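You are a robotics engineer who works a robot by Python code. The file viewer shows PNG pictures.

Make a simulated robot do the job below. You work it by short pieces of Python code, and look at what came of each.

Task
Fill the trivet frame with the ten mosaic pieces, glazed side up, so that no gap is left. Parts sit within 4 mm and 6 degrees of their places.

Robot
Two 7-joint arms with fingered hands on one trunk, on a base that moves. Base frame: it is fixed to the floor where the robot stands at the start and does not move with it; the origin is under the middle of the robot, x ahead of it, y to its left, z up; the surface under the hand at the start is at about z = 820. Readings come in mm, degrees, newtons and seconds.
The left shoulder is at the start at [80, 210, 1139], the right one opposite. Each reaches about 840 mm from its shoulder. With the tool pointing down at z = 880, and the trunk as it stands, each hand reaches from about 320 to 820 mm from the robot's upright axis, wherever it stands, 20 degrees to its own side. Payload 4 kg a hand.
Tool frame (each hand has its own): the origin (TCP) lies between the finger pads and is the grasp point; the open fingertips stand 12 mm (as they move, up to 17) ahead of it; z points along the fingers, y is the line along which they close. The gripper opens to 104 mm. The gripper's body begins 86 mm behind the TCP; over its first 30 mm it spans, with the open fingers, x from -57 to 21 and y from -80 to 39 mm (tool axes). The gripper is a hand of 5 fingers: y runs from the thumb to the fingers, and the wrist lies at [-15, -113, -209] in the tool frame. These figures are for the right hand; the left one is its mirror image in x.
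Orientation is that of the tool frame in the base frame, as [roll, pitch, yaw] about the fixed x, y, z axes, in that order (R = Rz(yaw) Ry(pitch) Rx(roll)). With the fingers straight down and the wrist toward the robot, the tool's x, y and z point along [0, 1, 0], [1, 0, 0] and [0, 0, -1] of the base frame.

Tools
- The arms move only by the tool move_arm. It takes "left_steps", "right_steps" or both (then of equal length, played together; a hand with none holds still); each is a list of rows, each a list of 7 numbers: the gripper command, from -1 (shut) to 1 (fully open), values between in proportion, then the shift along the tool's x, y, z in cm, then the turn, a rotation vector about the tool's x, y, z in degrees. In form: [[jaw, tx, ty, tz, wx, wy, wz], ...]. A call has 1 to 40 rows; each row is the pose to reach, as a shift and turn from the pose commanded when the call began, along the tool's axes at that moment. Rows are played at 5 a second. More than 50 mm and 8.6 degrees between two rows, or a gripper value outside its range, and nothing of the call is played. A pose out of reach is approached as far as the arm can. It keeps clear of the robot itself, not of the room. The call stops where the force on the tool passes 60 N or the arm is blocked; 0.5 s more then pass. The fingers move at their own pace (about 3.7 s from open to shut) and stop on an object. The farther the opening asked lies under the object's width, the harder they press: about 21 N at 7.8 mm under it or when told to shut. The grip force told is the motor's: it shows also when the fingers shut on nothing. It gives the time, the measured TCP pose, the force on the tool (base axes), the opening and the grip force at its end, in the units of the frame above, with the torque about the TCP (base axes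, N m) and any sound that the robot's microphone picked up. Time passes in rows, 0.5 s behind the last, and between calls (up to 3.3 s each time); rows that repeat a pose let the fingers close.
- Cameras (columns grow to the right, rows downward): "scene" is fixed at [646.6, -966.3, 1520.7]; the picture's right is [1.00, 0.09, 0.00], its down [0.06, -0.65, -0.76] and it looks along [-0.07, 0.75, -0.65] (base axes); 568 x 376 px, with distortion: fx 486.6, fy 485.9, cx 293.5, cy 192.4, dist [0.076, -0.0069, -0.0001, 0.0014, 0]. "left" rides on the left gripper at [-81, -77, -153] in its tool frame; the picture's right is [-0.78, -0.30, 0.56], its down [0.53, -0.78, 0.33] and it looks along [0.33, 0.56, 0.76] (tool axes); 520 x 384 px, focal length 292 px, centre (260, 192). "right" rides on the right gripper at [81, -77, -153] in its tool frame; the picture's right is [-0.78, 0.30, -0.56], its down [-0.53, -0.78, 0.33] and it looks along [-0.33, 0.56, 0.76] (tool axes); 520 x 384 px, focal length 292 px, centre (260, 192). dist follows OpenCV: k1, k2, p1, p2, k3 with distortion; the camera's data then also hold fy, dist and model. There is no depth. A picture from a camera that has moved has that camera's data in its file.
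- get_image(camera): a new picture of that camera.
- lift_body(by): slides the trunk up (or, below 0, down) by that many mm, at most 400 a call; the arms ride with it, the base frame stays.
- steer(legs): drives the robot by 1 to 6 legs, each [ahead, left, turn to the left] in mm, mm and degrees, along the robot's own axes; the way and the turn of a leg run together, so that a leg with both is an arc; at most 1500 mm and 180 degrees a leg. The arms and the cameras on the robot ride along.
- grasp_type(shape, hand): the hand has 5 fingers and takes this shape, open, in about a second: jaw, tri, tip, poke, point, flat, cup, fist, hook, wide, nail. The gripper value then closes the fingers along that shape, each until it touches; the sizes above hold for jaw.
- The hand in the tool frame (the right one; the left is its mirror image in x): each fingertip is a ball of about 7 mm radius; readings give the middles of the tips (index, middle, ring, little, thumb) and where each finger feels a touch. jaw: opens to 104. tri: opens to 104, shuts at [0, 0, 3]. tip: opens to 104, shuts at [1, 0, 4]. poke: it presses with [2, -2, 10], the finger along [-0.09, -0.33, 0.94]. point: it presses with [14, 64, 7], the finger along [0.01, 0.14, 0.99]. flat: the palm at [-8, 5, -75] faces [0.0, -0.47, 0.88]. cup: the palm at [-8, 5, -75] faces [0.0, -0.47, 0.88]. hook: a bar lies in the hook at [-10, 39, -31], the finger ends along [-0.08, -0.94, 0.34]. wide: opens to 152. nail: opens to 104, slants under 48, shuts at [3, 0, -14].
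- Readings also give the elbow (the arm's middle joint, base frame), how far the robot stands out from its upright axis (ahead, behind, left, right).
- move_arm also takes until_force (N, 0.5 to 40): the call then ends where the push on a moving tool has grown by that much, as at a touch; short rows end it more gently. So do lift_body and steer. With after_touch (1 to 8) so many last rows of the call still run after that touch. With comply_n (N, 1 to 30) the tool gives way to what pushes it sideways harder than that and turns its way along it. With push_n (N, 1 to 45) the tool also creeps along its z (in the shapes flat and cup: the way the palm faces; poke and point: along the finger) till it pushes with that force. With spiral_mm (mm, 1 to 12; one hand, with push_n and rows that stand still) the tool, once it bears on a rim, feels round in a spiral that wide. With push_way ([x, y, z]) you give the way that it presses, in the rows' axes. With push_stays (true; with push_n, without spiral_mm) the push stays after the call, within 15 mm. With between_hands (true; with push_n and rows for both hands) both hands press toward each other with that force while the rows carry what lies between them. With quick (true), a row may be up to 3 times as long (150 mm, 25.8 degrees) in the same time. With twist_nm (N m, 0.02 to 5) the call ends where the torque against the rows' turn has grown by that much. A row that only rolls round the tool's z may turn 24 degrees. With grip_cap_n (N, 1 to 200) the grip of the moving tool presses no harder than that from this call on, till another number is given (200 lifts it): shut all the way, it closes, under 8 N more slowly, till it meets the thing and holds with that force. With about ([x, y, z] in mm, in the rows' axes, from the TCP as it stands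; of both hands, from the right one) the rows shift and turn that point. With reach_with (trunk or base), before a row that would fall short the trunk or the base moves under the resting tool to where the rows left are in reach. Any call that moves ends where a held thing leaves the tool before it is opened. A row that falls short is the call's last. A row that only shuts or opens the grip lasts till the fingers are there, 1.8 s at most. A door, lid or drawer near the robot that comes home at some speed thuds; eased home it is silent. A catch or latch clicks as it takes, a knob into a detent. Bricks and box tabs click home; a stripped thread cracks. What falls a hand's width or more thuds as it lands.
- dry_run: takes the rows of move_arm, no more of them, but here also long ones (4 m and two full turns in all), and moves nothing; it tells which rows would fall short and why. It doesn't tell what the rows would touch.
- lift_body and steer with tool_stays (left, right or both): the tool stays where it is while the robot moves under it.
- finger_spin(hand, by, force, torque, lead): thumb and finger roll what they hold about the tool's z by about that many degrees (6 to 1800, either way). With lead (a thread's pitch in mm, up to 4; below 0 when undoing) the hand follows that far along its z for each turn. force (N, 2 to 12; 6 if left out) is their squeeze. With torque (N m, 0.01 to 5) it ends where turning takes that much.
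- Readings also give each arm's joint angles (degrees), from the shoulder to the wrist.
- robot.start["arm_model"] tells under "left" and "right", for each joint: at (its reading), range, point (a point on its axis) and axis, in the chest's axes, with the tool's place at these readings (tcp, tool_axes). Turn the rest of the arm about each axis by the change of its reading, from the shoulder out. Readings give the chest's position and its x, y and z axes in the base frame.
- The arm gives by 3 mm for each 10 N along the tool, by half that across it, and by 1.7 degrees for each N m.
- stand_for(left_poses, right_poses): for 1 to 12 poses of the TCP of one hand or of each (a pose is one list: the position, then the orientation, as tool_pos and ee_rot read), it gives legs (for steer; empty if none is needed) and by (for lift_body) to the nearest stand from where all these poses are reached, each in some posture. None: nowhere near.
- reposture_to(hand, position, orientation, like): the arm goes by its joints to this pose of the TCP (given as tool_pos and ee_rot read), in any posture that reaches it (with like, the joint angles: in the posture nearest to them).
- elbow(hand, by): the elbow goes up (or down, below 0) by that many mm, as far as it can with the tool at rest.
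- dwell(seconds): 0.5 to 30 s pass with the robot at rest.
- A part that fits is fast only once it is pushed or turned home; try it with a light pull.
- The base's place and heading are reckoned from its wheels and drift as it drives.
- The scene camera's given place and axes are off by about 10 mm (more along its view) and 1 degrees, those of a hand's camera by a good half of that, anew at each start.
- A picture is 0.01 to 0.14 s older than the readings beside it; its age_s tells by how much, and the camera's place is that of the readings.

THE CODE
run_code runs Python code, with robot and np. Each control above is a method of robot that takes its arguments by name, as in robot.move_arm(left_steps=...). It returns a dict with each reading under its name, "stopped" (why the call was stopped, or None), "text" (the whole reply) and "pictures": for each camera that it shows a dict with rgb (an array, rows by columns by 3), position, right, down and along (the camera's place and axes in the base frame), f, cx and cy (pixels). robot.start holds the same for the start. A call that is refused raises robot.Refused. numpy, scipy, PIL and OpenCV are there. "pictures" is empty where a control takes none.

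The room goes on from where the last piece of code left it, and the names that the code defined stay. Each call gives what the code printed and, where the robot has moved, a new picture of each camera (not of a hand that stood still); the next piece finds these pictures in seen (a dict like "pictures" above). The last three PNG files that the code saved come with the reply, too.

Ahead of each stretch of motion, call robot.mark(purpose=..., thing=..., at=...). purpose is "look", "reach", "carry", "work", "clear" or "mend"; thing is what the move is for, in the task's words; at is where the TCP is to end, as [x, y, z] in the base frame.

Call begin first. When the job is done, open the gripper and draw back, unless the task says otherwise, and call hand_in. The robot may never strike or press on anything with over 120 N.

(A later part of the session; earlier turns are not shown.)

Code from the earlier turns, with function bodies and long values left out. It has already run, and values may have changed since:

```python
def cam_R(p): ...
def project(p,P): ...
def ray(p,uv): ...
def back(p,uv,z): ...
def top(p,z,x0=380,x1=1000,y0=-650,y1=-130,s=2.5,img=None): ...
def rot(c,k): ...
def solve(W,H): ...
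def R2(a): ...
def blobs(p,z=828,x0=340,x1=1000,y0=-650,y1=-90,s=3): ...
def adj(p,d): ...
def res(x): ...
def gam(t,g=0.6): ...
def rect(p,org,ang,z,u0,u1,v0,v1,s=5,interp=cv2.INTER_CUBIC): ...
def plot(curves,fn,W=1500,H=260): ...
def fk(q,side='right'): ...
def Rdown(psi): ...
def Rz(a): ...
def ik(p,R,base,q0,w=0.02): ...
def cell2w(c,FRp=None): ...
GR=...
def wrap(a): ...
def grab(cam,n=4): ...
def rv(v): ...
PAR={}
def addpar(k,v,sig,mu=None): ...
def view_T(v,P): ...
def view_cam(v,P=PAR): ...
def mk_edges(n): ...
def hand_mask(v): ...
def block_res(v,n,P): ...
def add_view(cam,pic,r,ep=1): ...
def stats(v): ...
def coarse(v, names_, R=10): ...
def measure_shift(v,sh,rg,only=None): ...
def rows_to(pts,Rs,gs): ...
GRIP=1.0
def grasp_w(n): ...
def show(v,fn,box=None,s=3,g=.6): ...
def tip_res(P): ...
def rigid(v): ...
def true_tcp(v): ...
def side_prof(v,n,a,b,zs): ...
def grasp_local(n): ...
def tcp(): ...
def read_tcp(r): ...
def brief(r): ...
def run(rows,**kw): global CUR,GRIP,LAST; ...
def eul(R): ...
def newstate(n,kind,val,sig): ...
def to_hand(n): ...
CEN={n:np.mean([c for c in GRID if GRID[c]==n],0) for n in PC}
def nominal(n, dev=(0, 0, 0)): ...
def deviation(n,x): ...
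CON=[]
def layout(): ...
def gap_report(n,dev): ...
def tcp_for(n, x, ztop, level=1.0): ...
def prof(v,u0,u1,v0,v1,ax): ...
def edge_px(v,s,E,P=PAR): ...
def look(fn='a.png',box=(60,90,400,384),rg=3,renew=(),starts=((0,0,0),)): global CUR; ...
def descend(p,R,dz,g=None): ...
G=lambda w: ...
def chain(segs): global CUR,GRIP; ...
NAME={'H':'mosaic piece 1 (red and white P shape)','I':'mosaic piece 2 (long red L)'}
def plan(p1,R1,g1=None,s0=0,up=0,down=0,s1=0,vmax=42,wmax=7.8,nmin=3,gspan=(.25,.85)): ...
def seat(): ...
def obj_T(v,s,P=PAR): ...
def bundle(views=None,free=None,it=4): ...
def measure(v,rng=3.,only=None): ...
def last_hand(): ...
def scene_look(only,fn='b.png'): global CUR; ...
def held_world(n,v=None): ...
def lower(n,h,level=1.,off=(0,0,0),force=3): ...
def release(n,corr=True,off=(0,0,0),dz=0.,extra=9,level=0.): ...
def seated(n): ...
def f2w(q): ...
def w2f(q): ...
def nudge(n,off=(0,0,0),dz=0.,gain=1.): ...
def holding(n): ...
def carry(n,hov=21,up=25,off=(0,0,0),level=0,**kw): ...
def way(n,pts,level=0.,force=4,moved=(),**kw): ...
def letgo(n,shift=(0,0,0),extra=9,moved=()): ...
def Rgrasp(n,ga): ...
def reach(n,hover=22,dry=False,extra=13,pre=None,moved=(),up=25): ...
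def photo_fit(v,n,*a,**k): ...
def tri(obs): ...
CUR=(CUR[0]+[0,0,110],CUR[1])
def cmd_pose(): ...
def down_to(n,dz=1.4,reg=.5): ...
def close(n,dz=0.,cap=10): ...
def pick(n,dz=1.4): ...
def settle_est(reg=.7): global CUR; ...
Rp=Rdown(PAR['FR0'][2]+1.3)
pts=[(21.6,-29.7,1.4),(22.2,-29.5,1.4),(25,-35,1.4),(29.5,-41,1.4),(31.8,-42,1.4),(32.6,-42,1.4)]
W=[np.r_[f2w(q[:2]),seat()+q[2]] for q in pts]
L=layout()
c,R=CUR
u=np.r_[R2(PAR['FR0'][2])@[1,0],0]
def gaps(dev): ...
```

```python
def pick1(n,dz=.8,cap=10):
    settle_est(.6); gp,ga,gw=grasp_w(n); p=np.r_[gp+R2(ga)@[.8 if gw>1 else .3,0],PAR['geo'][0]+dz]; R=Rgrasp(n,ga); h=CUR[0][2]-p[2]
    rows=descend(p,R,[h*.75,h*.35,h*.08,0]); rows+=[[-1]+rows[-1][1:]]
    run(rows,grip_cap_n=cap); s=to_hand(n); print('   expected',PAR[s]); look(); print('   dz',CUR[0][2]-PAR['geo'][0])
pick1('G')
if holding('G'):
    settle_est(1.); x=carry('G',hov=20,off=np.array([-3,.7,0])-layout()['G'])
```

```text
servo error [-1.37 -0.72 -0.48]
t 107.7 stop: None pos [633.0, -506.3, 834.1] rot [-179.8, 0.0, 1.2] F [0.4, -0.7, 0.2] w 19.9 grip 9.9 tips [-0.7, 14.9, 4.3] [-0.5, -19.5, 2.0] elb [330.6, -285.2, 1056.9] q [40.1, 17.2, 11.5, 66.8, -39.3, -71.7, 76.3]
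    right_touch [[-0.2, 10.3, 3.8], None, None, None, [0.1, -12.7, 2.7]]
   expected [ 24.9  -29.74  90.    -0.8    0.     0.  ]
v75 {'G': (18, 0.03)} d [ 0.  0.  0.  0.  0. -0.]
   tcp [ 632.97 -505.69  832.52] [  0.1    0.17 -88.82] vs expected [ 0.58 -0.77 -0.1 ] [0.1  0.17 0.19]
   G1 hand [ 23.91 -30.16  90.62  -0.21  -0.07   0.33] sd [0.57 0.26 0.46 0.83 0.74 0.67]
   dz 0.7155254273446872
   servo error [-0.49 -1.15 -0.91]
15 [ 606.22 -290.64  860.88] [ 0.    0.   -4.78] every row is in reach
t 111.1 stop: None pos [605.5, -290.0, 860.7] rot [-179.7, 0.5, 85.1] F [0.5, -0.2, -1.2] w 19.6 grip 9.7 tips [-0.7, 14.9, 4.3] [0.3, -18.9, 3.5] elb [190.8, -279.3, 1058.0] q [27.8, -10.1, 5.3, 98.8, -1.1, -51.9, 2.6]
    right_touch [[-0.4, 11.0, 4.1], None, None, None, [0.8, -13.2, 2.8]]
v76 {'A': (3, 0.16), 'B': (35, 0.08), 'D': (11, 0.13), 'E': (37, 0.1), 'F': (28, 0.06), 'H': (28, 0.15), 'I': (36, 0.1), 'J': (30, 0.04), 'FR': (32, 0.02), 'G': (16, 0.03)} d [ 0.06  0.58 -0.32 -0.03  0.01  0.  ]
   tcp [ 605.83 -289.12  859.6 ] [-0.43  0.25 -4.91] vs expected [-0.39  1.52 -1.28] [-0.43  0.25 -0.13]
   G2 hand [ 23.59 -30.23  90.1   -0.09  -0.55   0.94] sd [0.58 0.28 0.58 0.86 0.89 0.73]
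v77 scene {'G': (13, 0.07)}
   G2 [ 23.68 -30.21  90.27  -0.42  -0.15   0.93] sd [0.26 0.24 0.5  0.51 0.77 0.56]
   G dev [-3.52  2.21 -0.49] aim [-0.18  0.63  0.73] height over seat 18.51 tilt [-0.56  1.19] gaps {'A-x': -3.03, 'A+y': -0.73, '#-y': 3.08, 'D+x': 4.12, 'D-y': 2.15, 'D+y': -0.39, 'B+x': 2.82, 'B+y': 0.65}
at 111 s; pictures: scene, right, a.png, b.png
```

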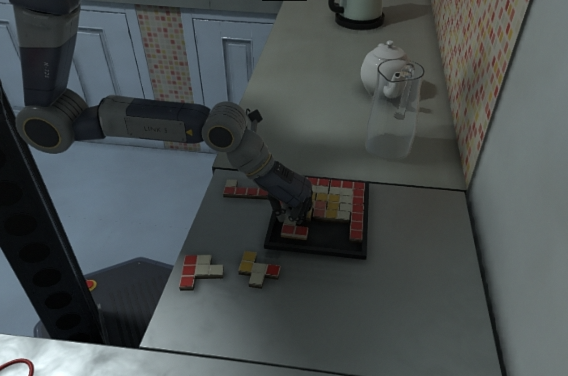

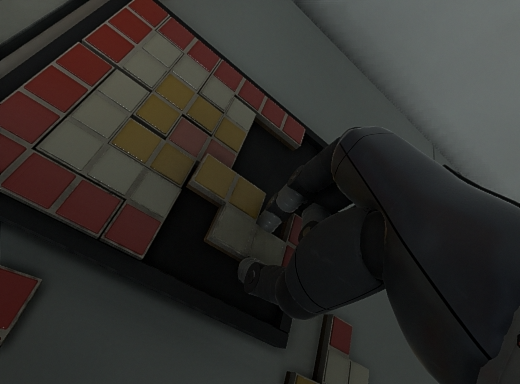

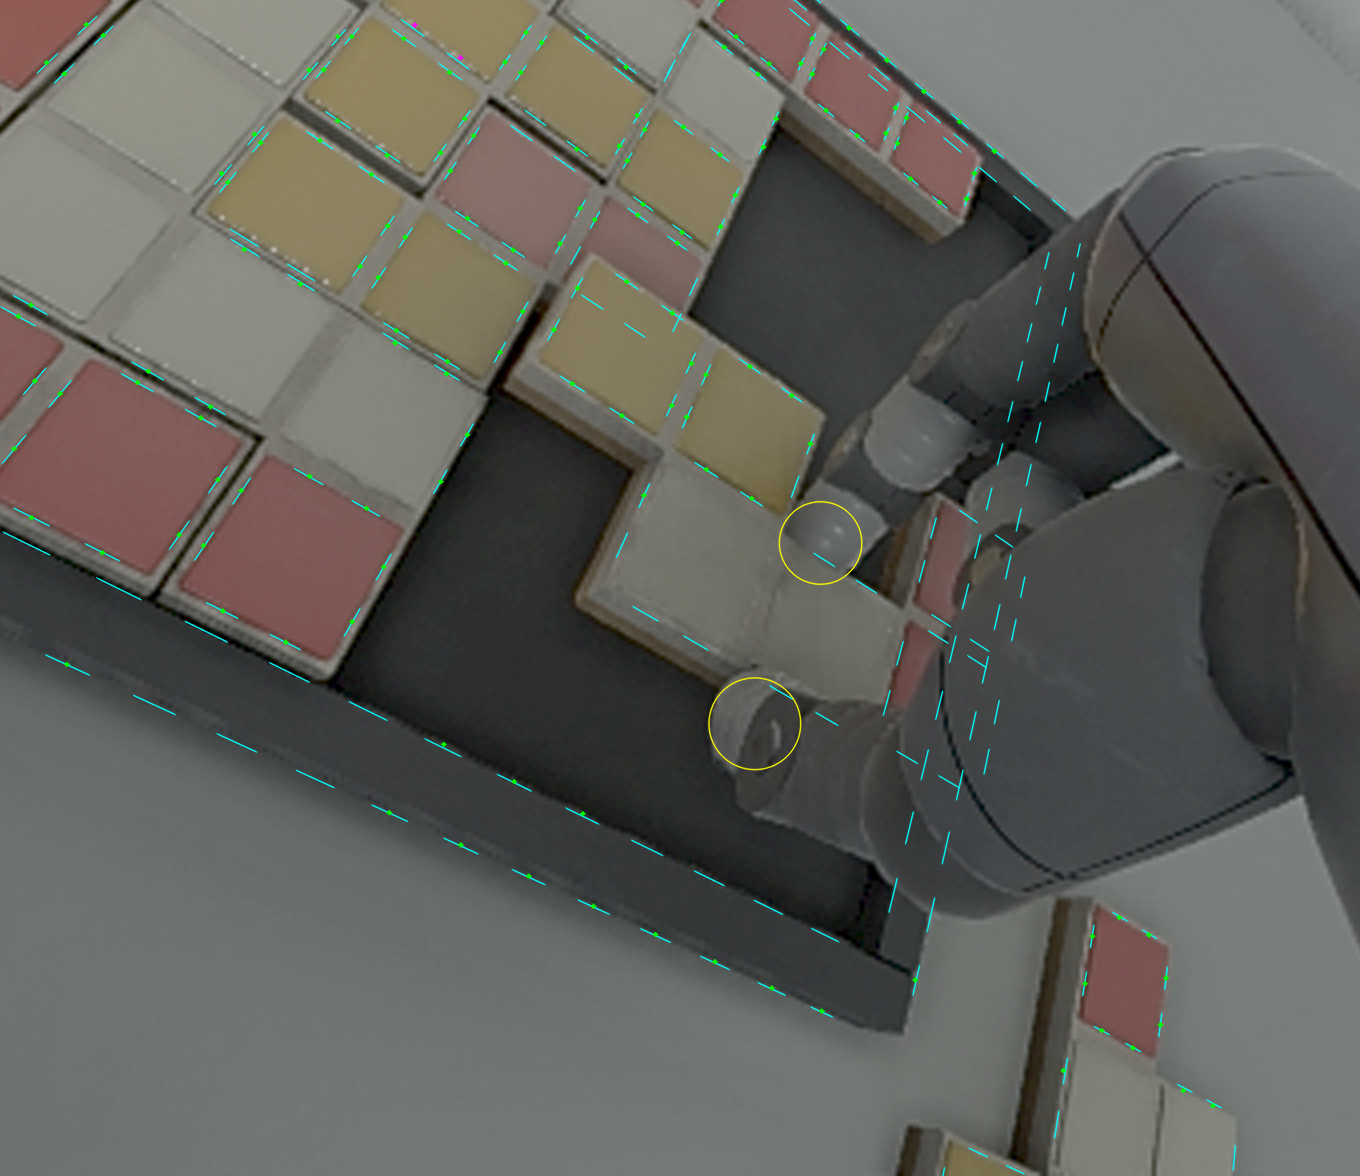

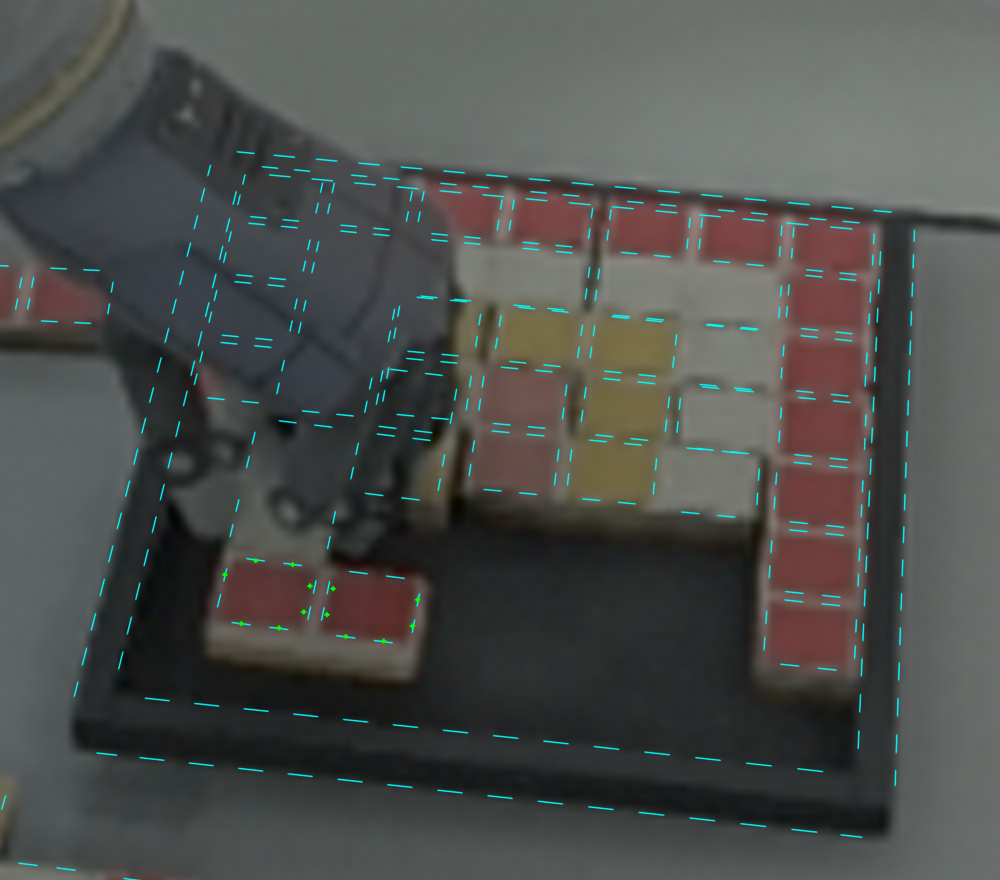

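```python
settle_est(.6); x=way('G',[(-2.6,1.1,0,16.5),(-2,.5,0,12.5),(-2,.5,0,8),(-1.8,.5,0,4),(-.9,.3,0,1.8),(-.1,.1,0,1),(.3,.1,0,.7)],level=.5,moved=['B'],force=4)
```

```text
servo error [-0.4   1.49 -0.47]
t 112.7 stop: None pos [609.2, -291.7, 843.5] rot [179.6, -0.2, 85.6] F [0.1, -1.1, -0.7] w 19.6 grip 10.3 tips [-0.7, 14.9, 4.3] [0.3, -18.9, 3.5] elb [192.2, -275.6, 1059.0] q [28.0, -9.8, 6.3, 94.8, 1.1, -47.4, 0.3]
    right_touch [[-0.8, 11.2, 4.0], None, None, None, [-0.2, -13.2, 2.8]]
v78 {'D': (10, 0.11), 'E': (37, 0.08), 'F': (29, 0.11), 'H': (18, 0.11), 'I': (33, 0.09), 'J': (29, 0.05), 'FR': (27, 0.03), 'B': (40, 0.09), 'G': (18, 0.05)} d [-0.23 -0.32 -0.33 -0.02 -0.1   0.05]
   tcp [ 609.96 -292.04  842.03] [ 0.27 -0.55 -4.44] vs expected [ 0.46 -0.44  0.41] [ 0.19 -0.09 -0.02]
   B9 in [ 639.15 -196.13  266.38] sd [0.16 0.15 0.1 ]
   G3 hand [ 23.84 -29.98  90.7   -0.24  -0.21   0.84] sd [0.56 0.28 0.56 0.85 0.85 0.72]
v79 scene {'G': (12, 0.04), 'B': (9, 0.09)}
   G3 [ 24.09 -30.    90.88  -0.62   0.06   0.76] sd [0.26 0.25 0.48 0.51 0.75 0.56]
   B9 [ 639.14 -196.13  266.37] sd [0.15 0.15 0.1 ]
   B dev [-0.31  2.06  0.52] aim [-0.31  2.06  0.52] height over seat -0.0 tilt [0. 0.] gaps {'F+x': 2.15, 'F+y': 0.06, 'C-y': 2.84, 'E+y': 0.11, 'D-y': 2.18, 'G-x': 0.97, 'E+x': 1.57, 'J-x': 1.09, 'G-y': 2.12, 'J+y': 0.08}
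   G dev [ 0.83 -0.25  0.6 ] aim [0.09 0.64 0.26] height over seat 1.02 tilt [0.33 0.2 ] gaps {'A-x': 1.43, 'A+y': 2.06, '#-y': 0.58, 'D+x': 0.09, 'D-y': 0.11, 'D+y': 1.87, 'B+x': 0.51, 'B+y': 2.97}
at 113 s; pictures: scene, right, a.png, b.png
```

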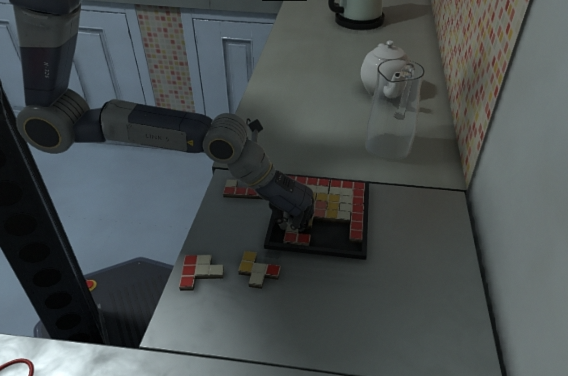

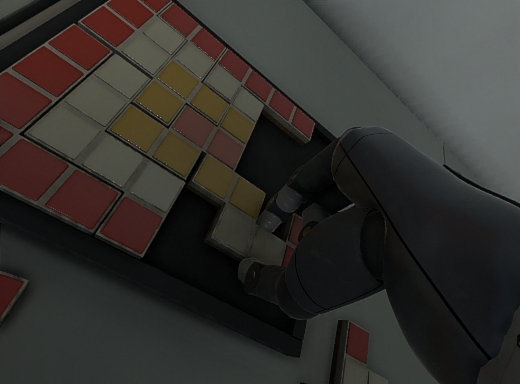

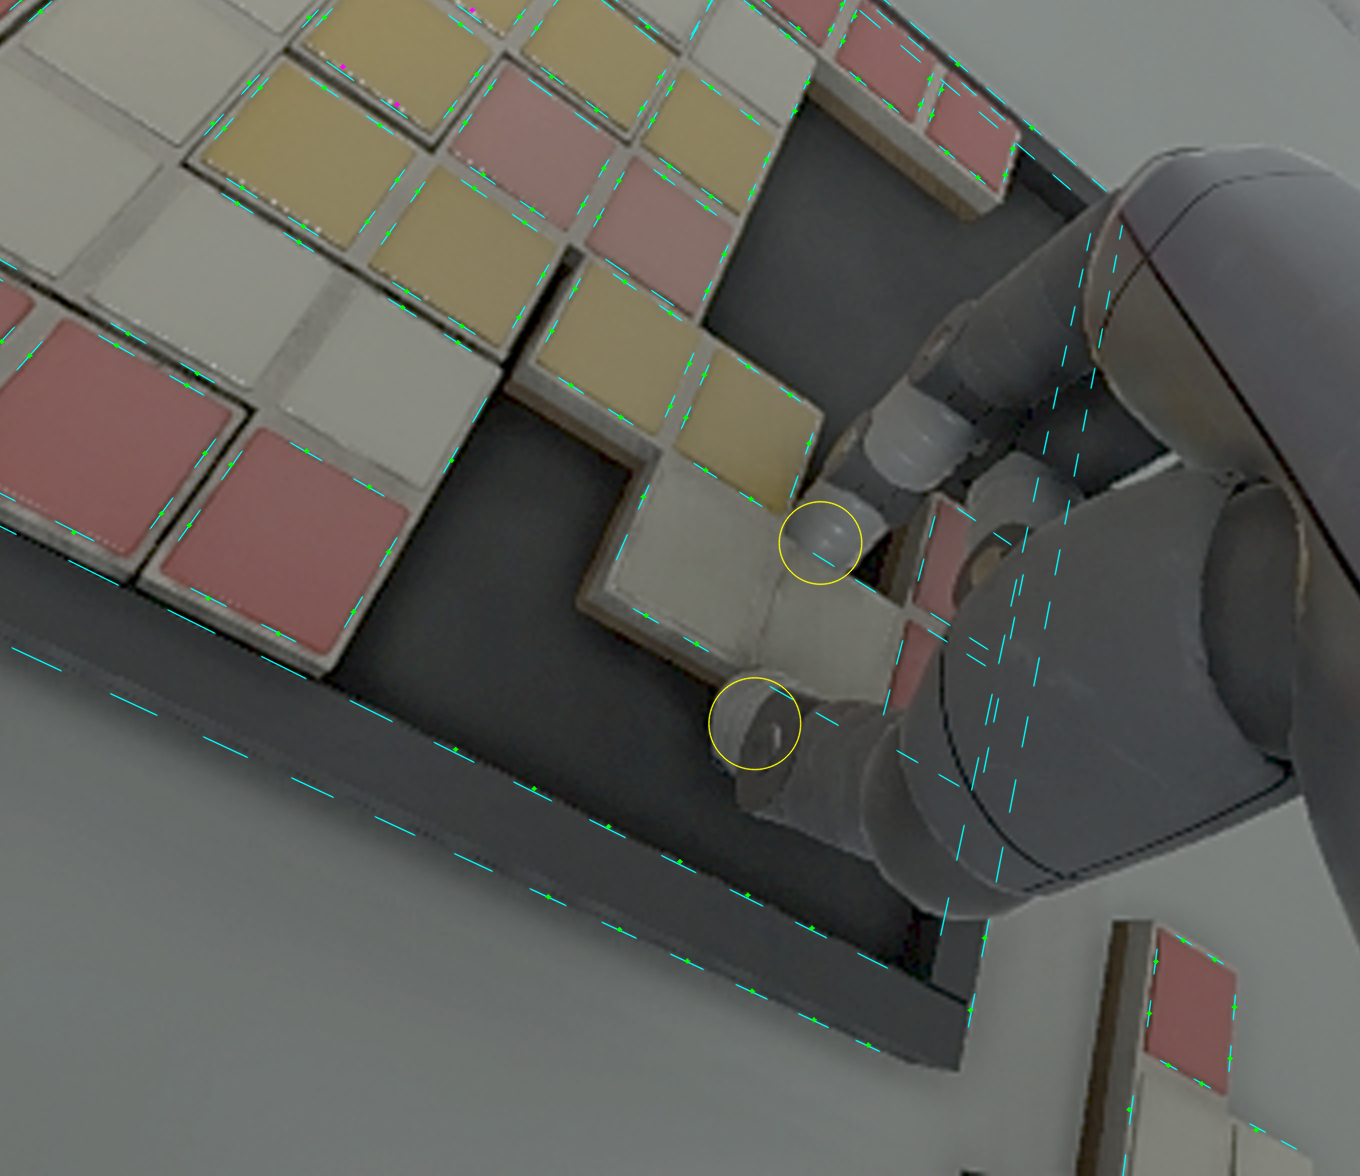

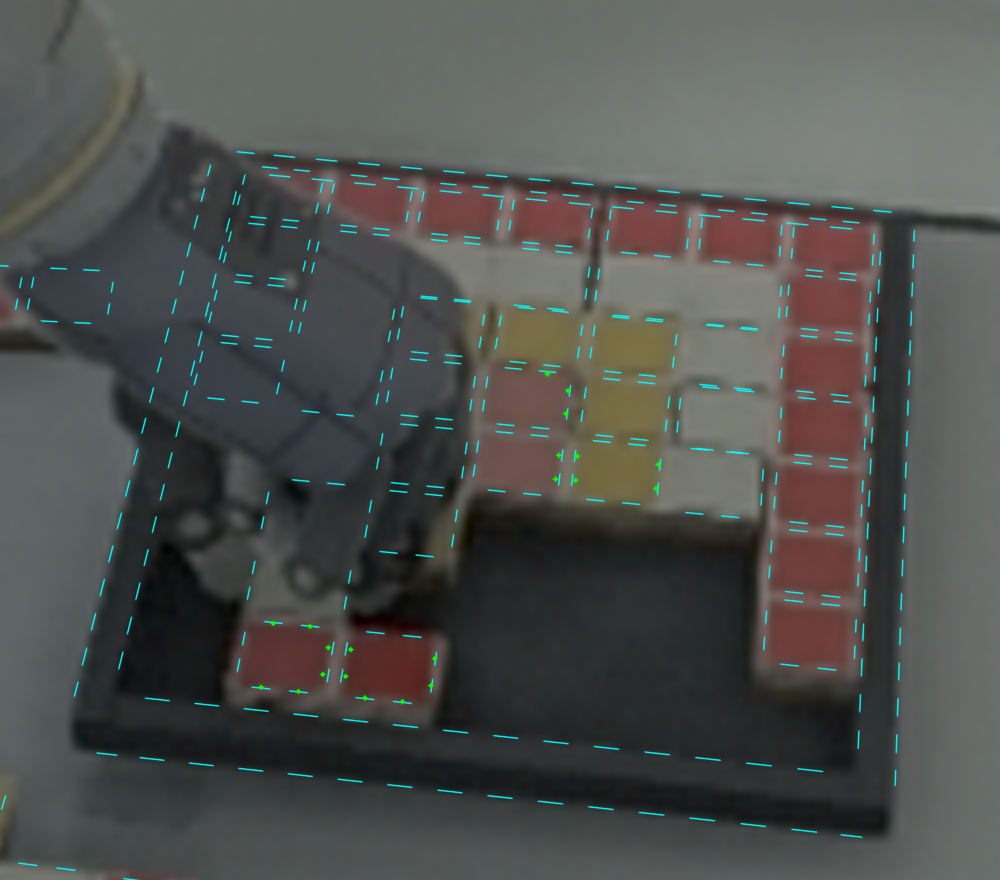

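```python
settle_est(.25); x=way('G',[(0,.6,.15,.4)],level=.5,force=None)
if np.abs(deviation('G',x)-[0,.6,.15]).max()<.7: x=letgo('G',extra=7)
```

```text
servo error [ 0.27 -0.07  0.35]
t 113.2 stop: None pos [609.7, -290.2, 841.0] rot [179.6, -0.2, 85.0] F [0.2, 0.5, -0.4] w 19.6 grip 10.0 tips [-0.7, 14.9, 4.3] [0.3, -18.9, 3.5] elb [188.7, -274.3, 1058.7] q [28.0, -10.0, 5.8, 94.8, 0.2, -47.3, 1.7]
    right_touch [[0.2, 11.0, 4.6], None, None, None, [0.2, -13.1, 3.3]]
v80 {'B': (38, 0.12), 'D': (11, 0.1), 'E': (35, 0.08), 'F': (29, 0.07), 'H': (15, 0.1), 'I': (33, 0.1), 'J': (29, 0.06), 'FR': (28, 0.04), 'G': (16, 0.03)} d [-0.07  0.07  0.24 -0.03 -0.04  0.14]
   tcp [ 609.15 -290.66  840.98] [ 0.27 -0.49 -4.91] vs expected [-0.02  0.38 -0.47] [ 0.3  -0.11 -0.02]
   G4 hand [ 23.55 -30.33  89.89  -0.08  -0.49   0.72] sd [0.63 0.28 0.59 0.87 0.93 0.79]
v81 scene {'G': (11, 0.12)}
   G4 [ 23.8  -30.35  90.09  -0.45  -0.2    0.63] sd [0.31 0.25 0.51 0.52 0.82 0.66]
   G dev [ 0.11  0.8  -0.66] aim [0.12 0.64 0.21] height over seat -0.05 tilt [0.07 0.14] gaps {'A-x': 0.51, 'A+y': 0.67, '#-y': 1.61, 'D+x': 0.76, 'D-y': 0.81, 'D+y': 1.02, 'B+x': 0.21, 'B+y': 2.01}
at 113 s; pictures: scene, a.png, b.png
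```

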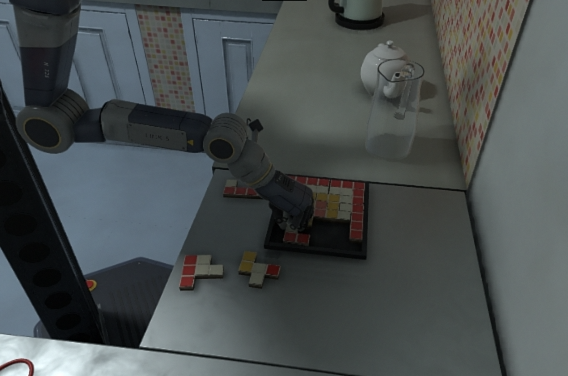

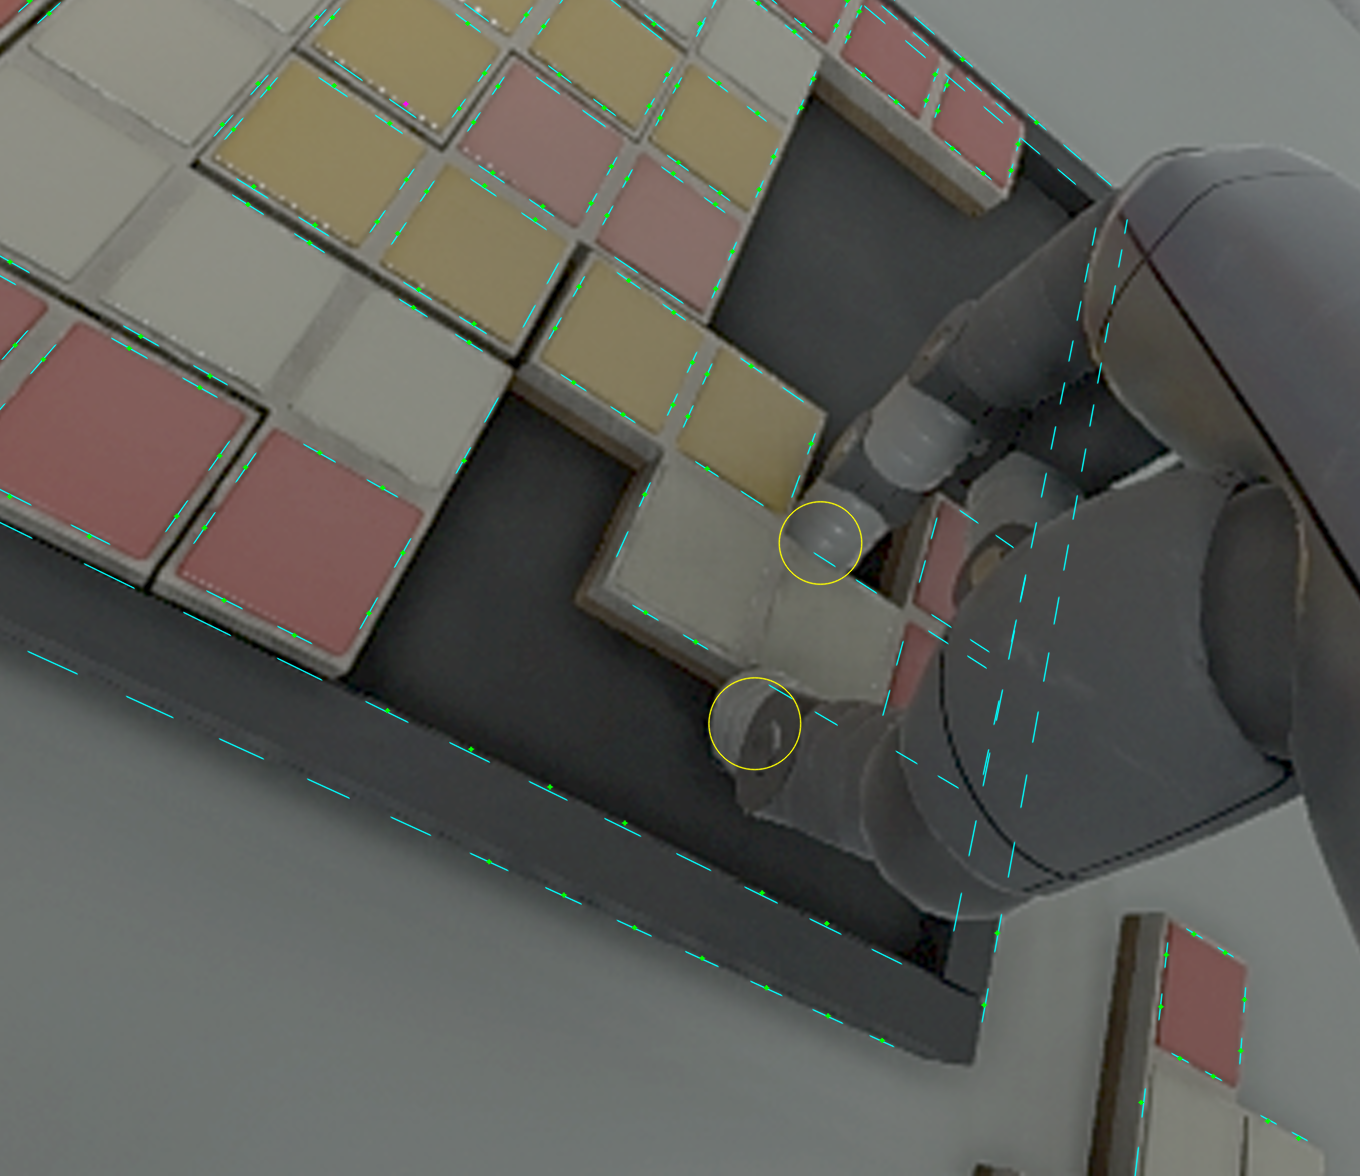

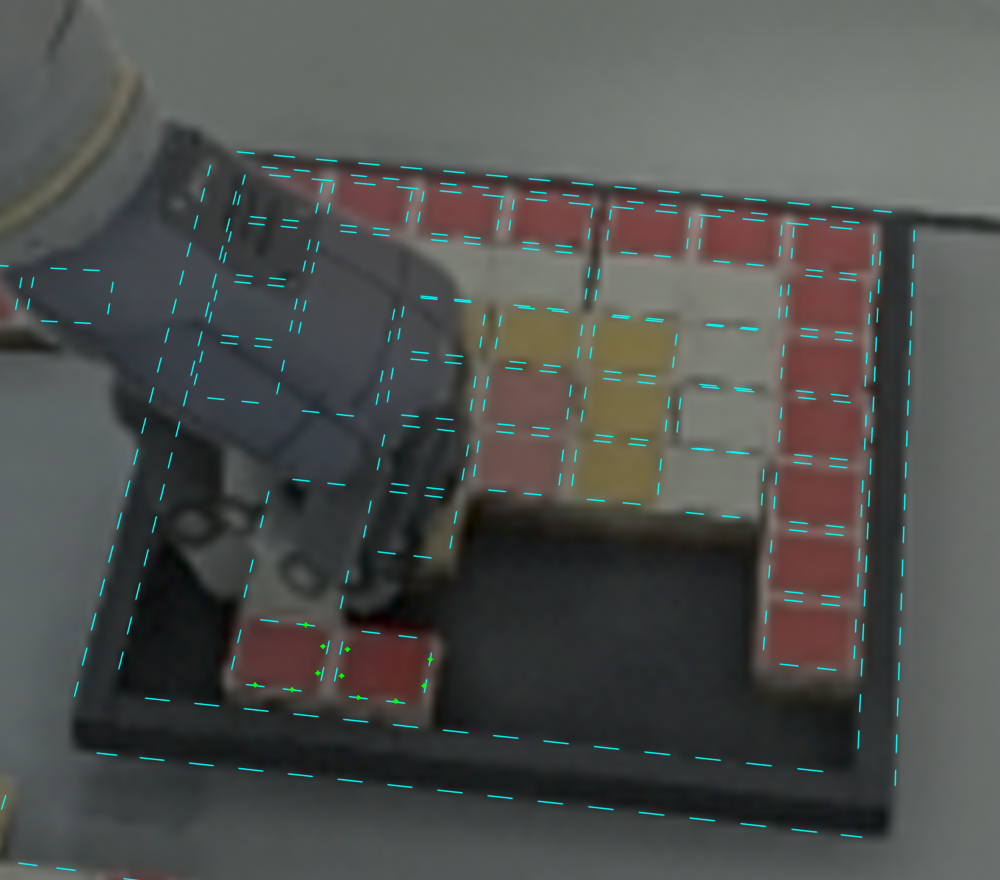

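```python
x=letgo('G',extra=7,moved=['B']); held_world('B')
```

```text
G dev [ 0.11  0.8  -0.66] aim [0.12 0.64 0.21] height over seat -0.05 tilt [0.07 0.14] gaps {'A-x': 0.51, 'A+y': 0.67, '#-y': 1.61, 'D+x': 0.76, 'D-y': 0.81, 'D+y': 1.02, 'B+x': 0.21, 'B+y': 2.01}
t 114.7 stop: None pos [609.9, -290.4, 841.1] rot [179.6, -0.3, 84.9] F [-0.1, 0.3, -0.2] w 31.7 grip 0.0 tips [-0.6, 23.1, 3.9] [-0.6, -24.5, 3.1] elb [190.8, -281.6, 1057.7] q [28.0, -9.9, 5.9, 94.8, 0.3, -47.3, 1.6]
    right_mean force [-0.19, 0.06, -0.22]
v82 {'D': (11, 0.06), 'E': (35, 0.09), 'F': (28, 0.07), 'H': (19, 0.13), 'I': (32, 0.1), 'J': (30, 0.06), 'FR': (26, 0.02), 'B': (39, 0.08), 'G': (19, 0.04)} d [-0.02  0.07  0.31 -0.07 -0.04  0.17]
   tcp [ 609.36 -290.85  841.1 ] [ 0.3  -0.48 -4.93] vs expected [ 0.21 -0.19  0.12] [ 0.03  0.   -0.02]
   B10 in [ 639.64 -196.1   266.36] sd [0.16 0.14 0.11]
   G5 free [ 630.29 -322.92   85.43  840.54    0.23    0.16] sd [0.89 0.33 0.79 1.41 1.24 0.75]
v83 scene {'B': (9, 0.06), 'G': (13, 0.08)}
   G5 [ 630.26 -322.93   85.39  840.4     0.32    0.08] sd [0.25 0.27 0.53 0.53 0.87 0.55]
   B10 [ 639.62 -196.1   266.36] sd [0.16 0.14 0.11]
   G dev [-0.02  0.76 -0.45] aim [-0.02  0.76 -0.45] height over seat -0.1 tilt [0.31 0.11] gaps {'A-x': 0.88, 'A+y': 0.96, '#-y': 1.65, 'D+x': 1.05, 'D-y': 0.91, 'D+y': 1.13, 'B+x': 0.89, 'B+y': 2.09}
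   B dev [0.16 2.12 0.51] aim [0.16 2.12 0.51] height over seat -0.0 tilt [0. 0.] gaps {'F+x': 1.65, 'F+y': 0.02, 'C-y': 3.01, 'E+y': 0.06, 'D-y': 2.32, 'G-x': 0.89, 'E+x': 1.11, 'J-x': 1.59, 'G-y': 2.09, 'J+y': 0.02}
at 115 s; pictures: scene, right, a.png, b.png
```

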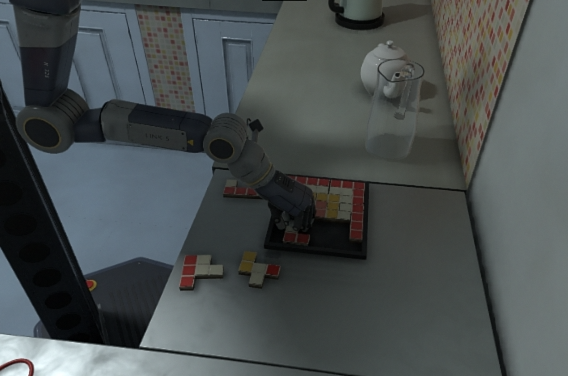

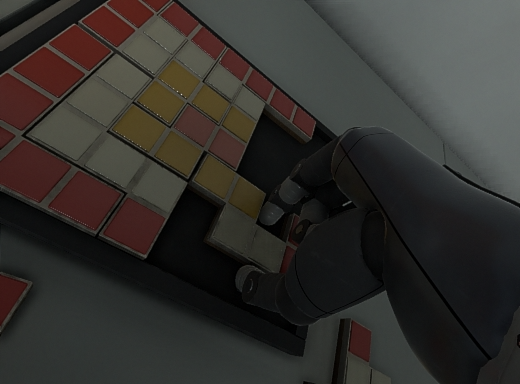

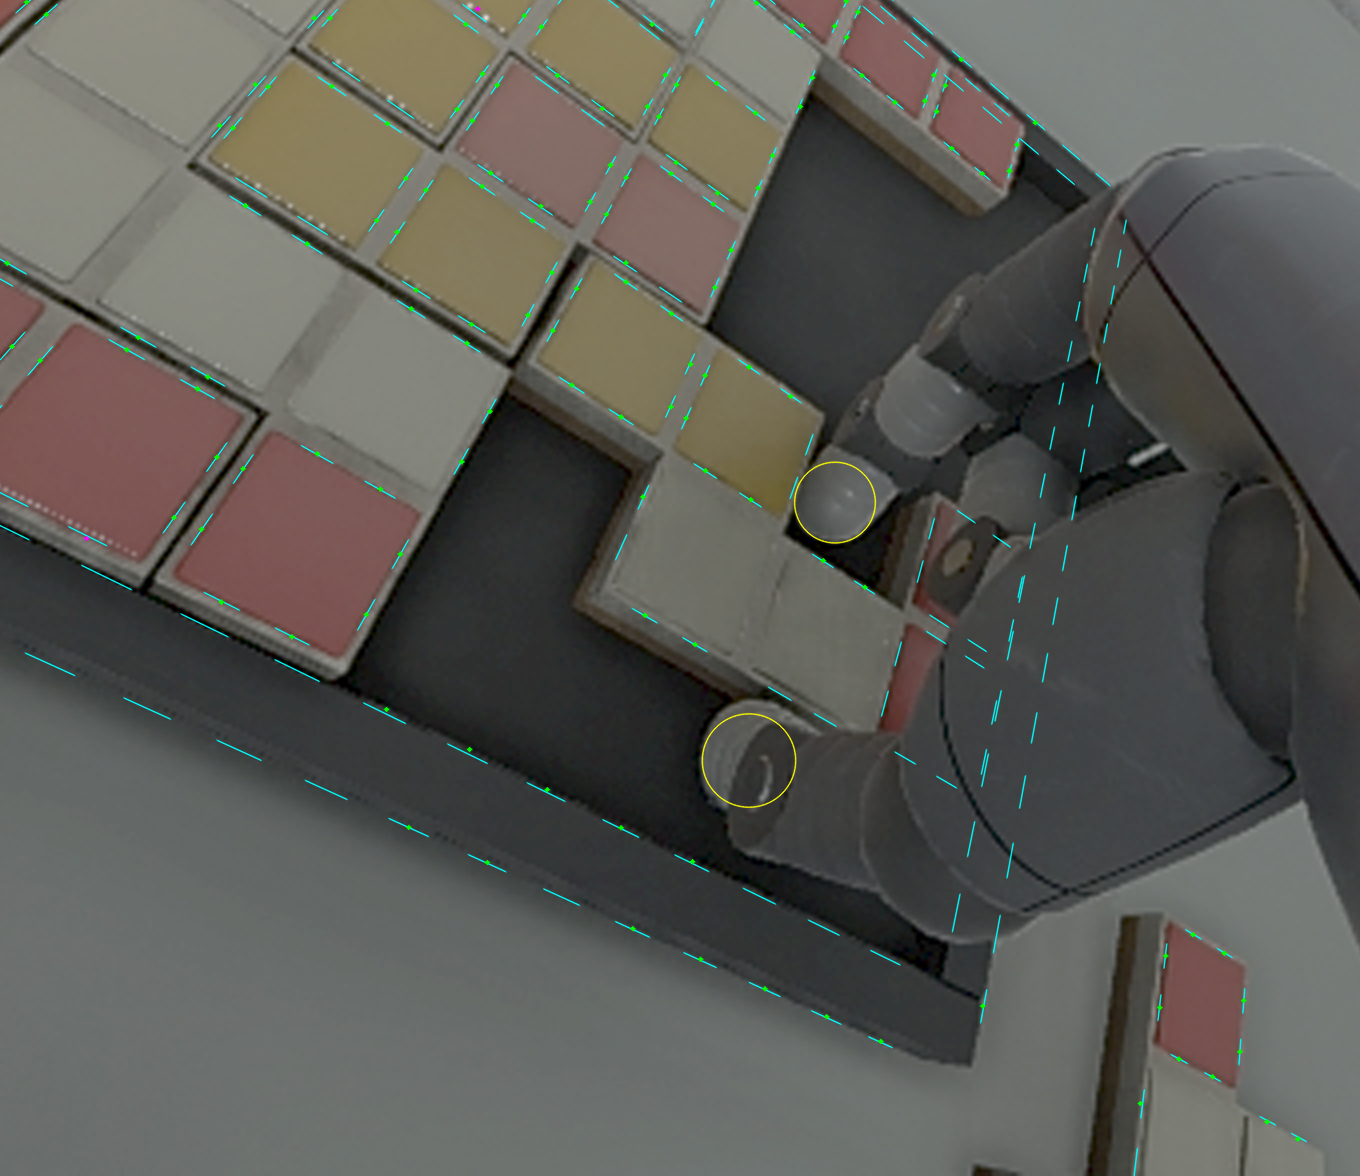

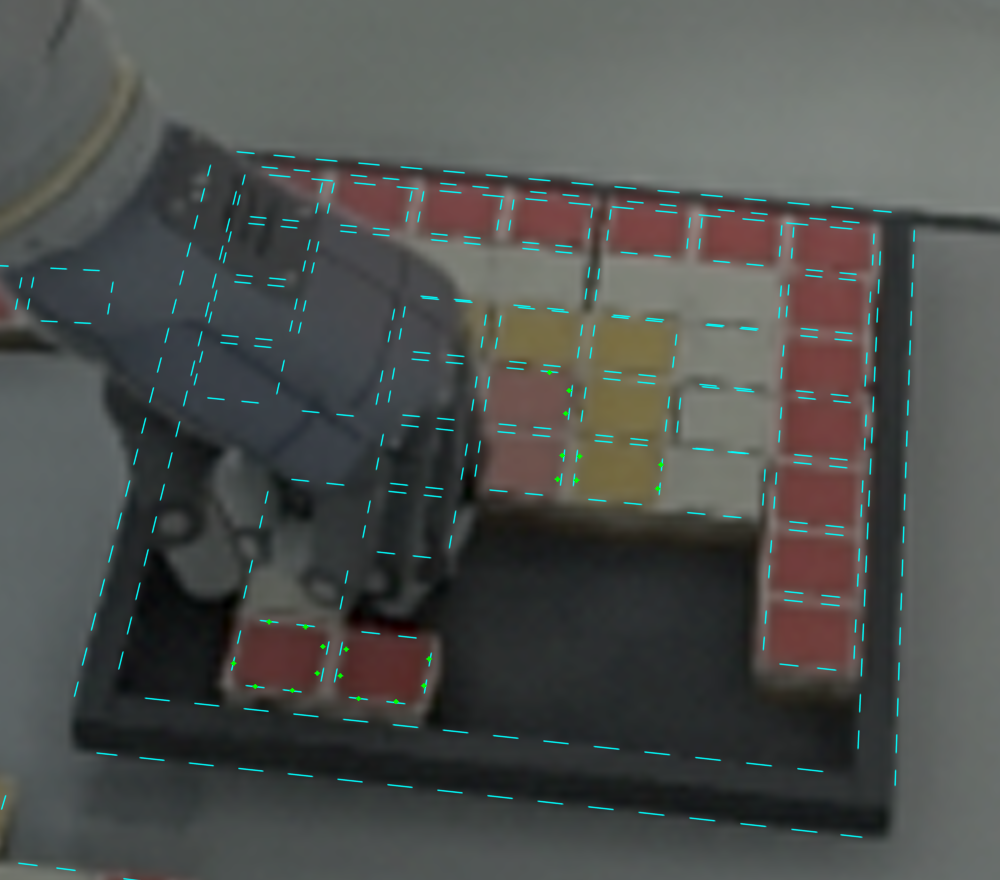

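```python
seated('G'); GR['D']=((3,1),-90,3); settle_est(1.)
if reach('D',extra=14): pick1('D',dz=1.4)
```

```text
G dev [-0.02  0.76 -0.45] aim [-0.02  0.76 -0.45] height over seat -0.1 tilt [0.31 0.11] gaps {'A-x': 0.88, 'A+y': 0.96, '#-y': 1.65, 'D+x': 1.05, 'D-y': 0.91, 'D+y': 1.13, 'B+x': 0.89, 'B+y': 2.09}
{'B': [0.16, 2.11, 0.51], 'E': [0.49, 1.35, -0.41], 'F': [1.0, 1.55, -0.14], 'G': [-0.03, 0.74, -0.53], 'H': [0.88, 0.7, 0.02], 'I': [-0.97, 1.01, 0.04], 'J': [-0.75, 0.92, -0.05], 'A': [0.02, 0.85, -0.22], 'C': [0.21, 0.44, -0.25], 'D': [0.1, 0.68, -0.12]} {'A-x': 0.84, 'A+y': 0.95, '#-y': 1.6, 'D+x': 1.02, 'D-y': 0.89, 'D+y': 1.12, 'B+x': 0.83, 'B+y': 2.1} [831.81   8.89  10.96  12.05  -0.55  25.2   -0.29]
   servo error [-0.03 -0.07 -0.56]
8 [ 554.01 -396.17] -5.341107509750373 every row is in reach
t 116.8 stop: None pos [554.7, -396.2, 854.3] rot [179.9, 0.2, 84.5] F [0.0, 0.0, 0.8] w 87.9 grip 0.1 tips [0.4, 50.4, 4.1] [-0.3, -51.9, 2.7] elb [175.0, -260.3, 1061.4] q [37.2, -14.1, 21.5, 99.4, 22.2, -52.5, -29.2]
v84 {'B': (7, 0.07), 'D': (26, 0.09), 'F': (5, 0.08), 'G': (34, 0.06), 'J': (3, 0.04), 'FR': (38, 0.04)} d [0.08 0.27 0.29 0.02 0.01 0.08]
   tcp [ 555.09 -396.16  853.62] [-0.11 -0.05 -5.41] vs expected [ 1.08  0.01 -1.49] [-0.11 -0.05 -0.07]
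(array([ 553.98, -396.18]), np.float64(-5.323458003056885), 3)
   servo error [ 0.82  0.08 -1.39]
t 119.3 stop: None pos [554.3, -395.7, 833.7] rot [179.9, 0.2, 84.5] F [-0.2, 0.2, -0.5] w 67.8 grip 9.5 tips [0.3, 42.2, 3.9] [0.0, -41.8, 3.6] elb [172.1, -257.8, 1062.0] q [36.9, -14.2, 21.4, 95.7, 23.0, -48.9, -30.5]
    right_touch [[0.2, 38.1, 3.5], None, None, None, [-0.6, -35.8, 3.8]]
   expected [-26.  -25.2  -0.   -1.4  -0.   -0. ]
v85 {'G': (29, 0.06), 'FR': (37, 0.04), 'D': (19, 0.03)} d [-0.78 -0.12  0.28 -0.02  0.01  0.04]
   tcp [ 554.02 -396.    833.84] [-0.17 -0.06 -5.49] vs expected [-0.76  0.25  0.63] [-0.17 -0.06 -0.17]
   D1 hand [-24.66 -25.03   0.16  -1.29   0.05   0.  ] sd [0.38 0.34 0.18 0.83 0.67 0.5 ]
   dz 2.0319895364553986
at 119 s; pictures: scene, right, a.png
```

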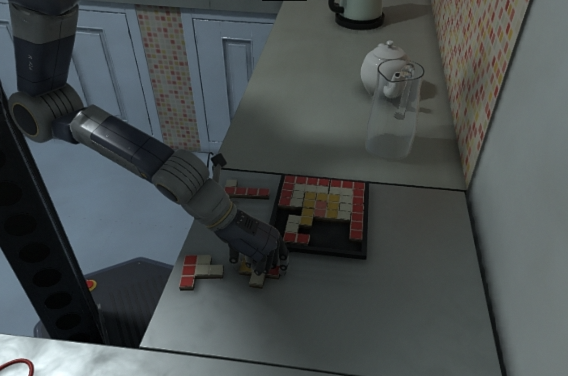

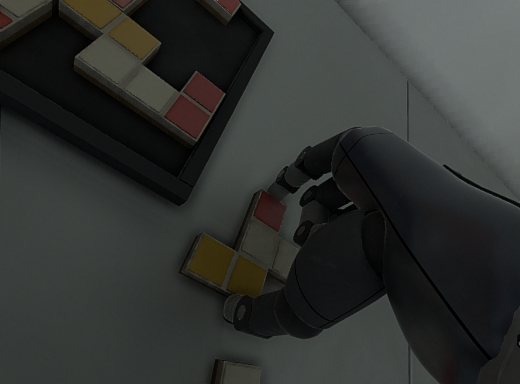

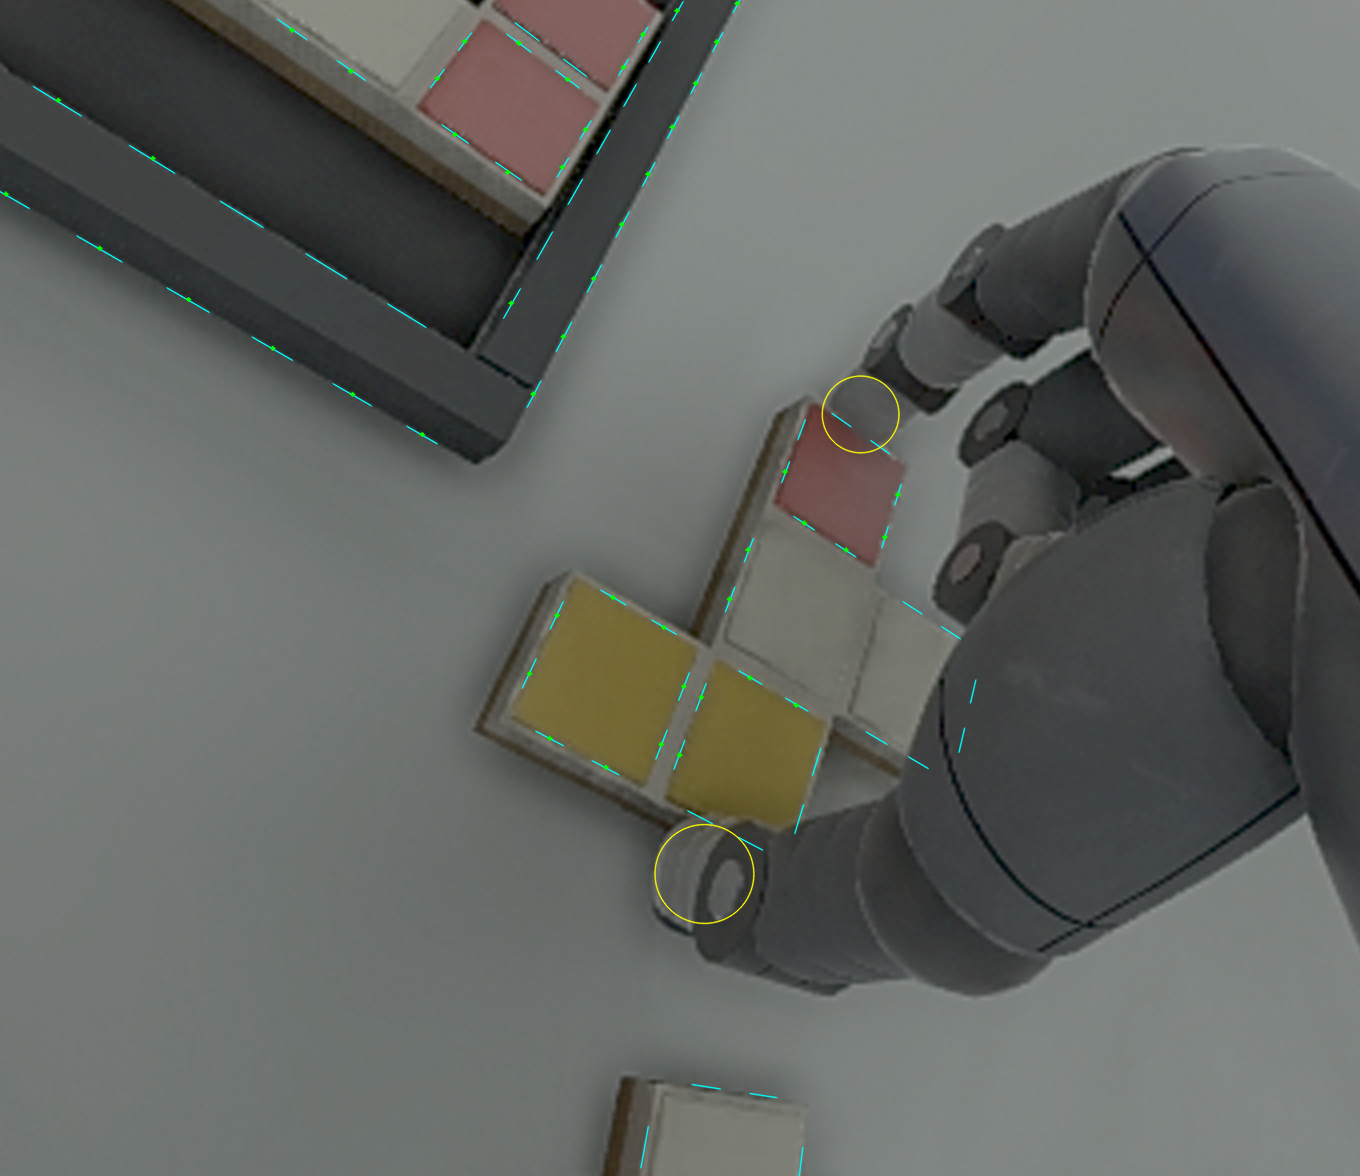

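```python
print(holding('D'))
settle_est(1.); x=carry('D',hov=20)
```

```text
True
   servo error [-0.09  0.49 -0.49]
15 [ 657.43 -299.23  861.96] [  0.     0.   -94.43] every row is in reach
t 122.7 stop: None pos [659.2, -300.1, 862.6] rot [179.9, 0.2, -4.3] F [0.6, 0.7, -0.9] w 69.4 grip 10.1 tips [0.3, 42.2, 3.9] [0.0, -41.8, 3.6] elb [359.6, -264.1, 1067.6] q [21.6, 22.9, -7.5, 64.7, -32.2, -99.7, 107.3]
    right_touch [[-0.1, 38.2, 4.2], None, None, None, [0.3, -36.3, 4.2]]
v86 {'B': (19, 0.1), 'E': (8, 0.04), 'F': (36, 0.06), 'G': (4, 0.19), 'FR': (24, 0.06), 'D': (19, 0.06)} d [-0.4   0.54 -0.42 -0.12  0.11  0.03]
   tcp [ 658.41 -299.32  861.33] [ -0.29  -0.22 -94.28] vs expected [ 0.99 -0.09 -0.64] [-0.29 -0.22  0.15]
   D2 hand [-24.74 -25.35   0.29  -2.12   0.79  -0.3 ] sd [0.41 0.37 0.19 0.91 0.69 0.55]
v87 scene {'D': (7, 0.15)}
   D2 [-24.54 -25.56   0.3   -2.38   0.43  -0.44] sd [0.26 0.21 0.18 0.72 0.65 0.47]
   D dev [0.6  0.53 0.17] aim [ 0.14  0.6  -0.15] height over seat 18.56 tilt [-0.66 -0.14] gaps {'G-x': 1.25, 'G+y': 0.99, 'G-y': 0.84, '#-y': 1.59, 'C+x': 0.47, 'C-y': 1.11, 'B+y': 2.53}
at 123 s; pictures: scene, right, a.png, b.png
```

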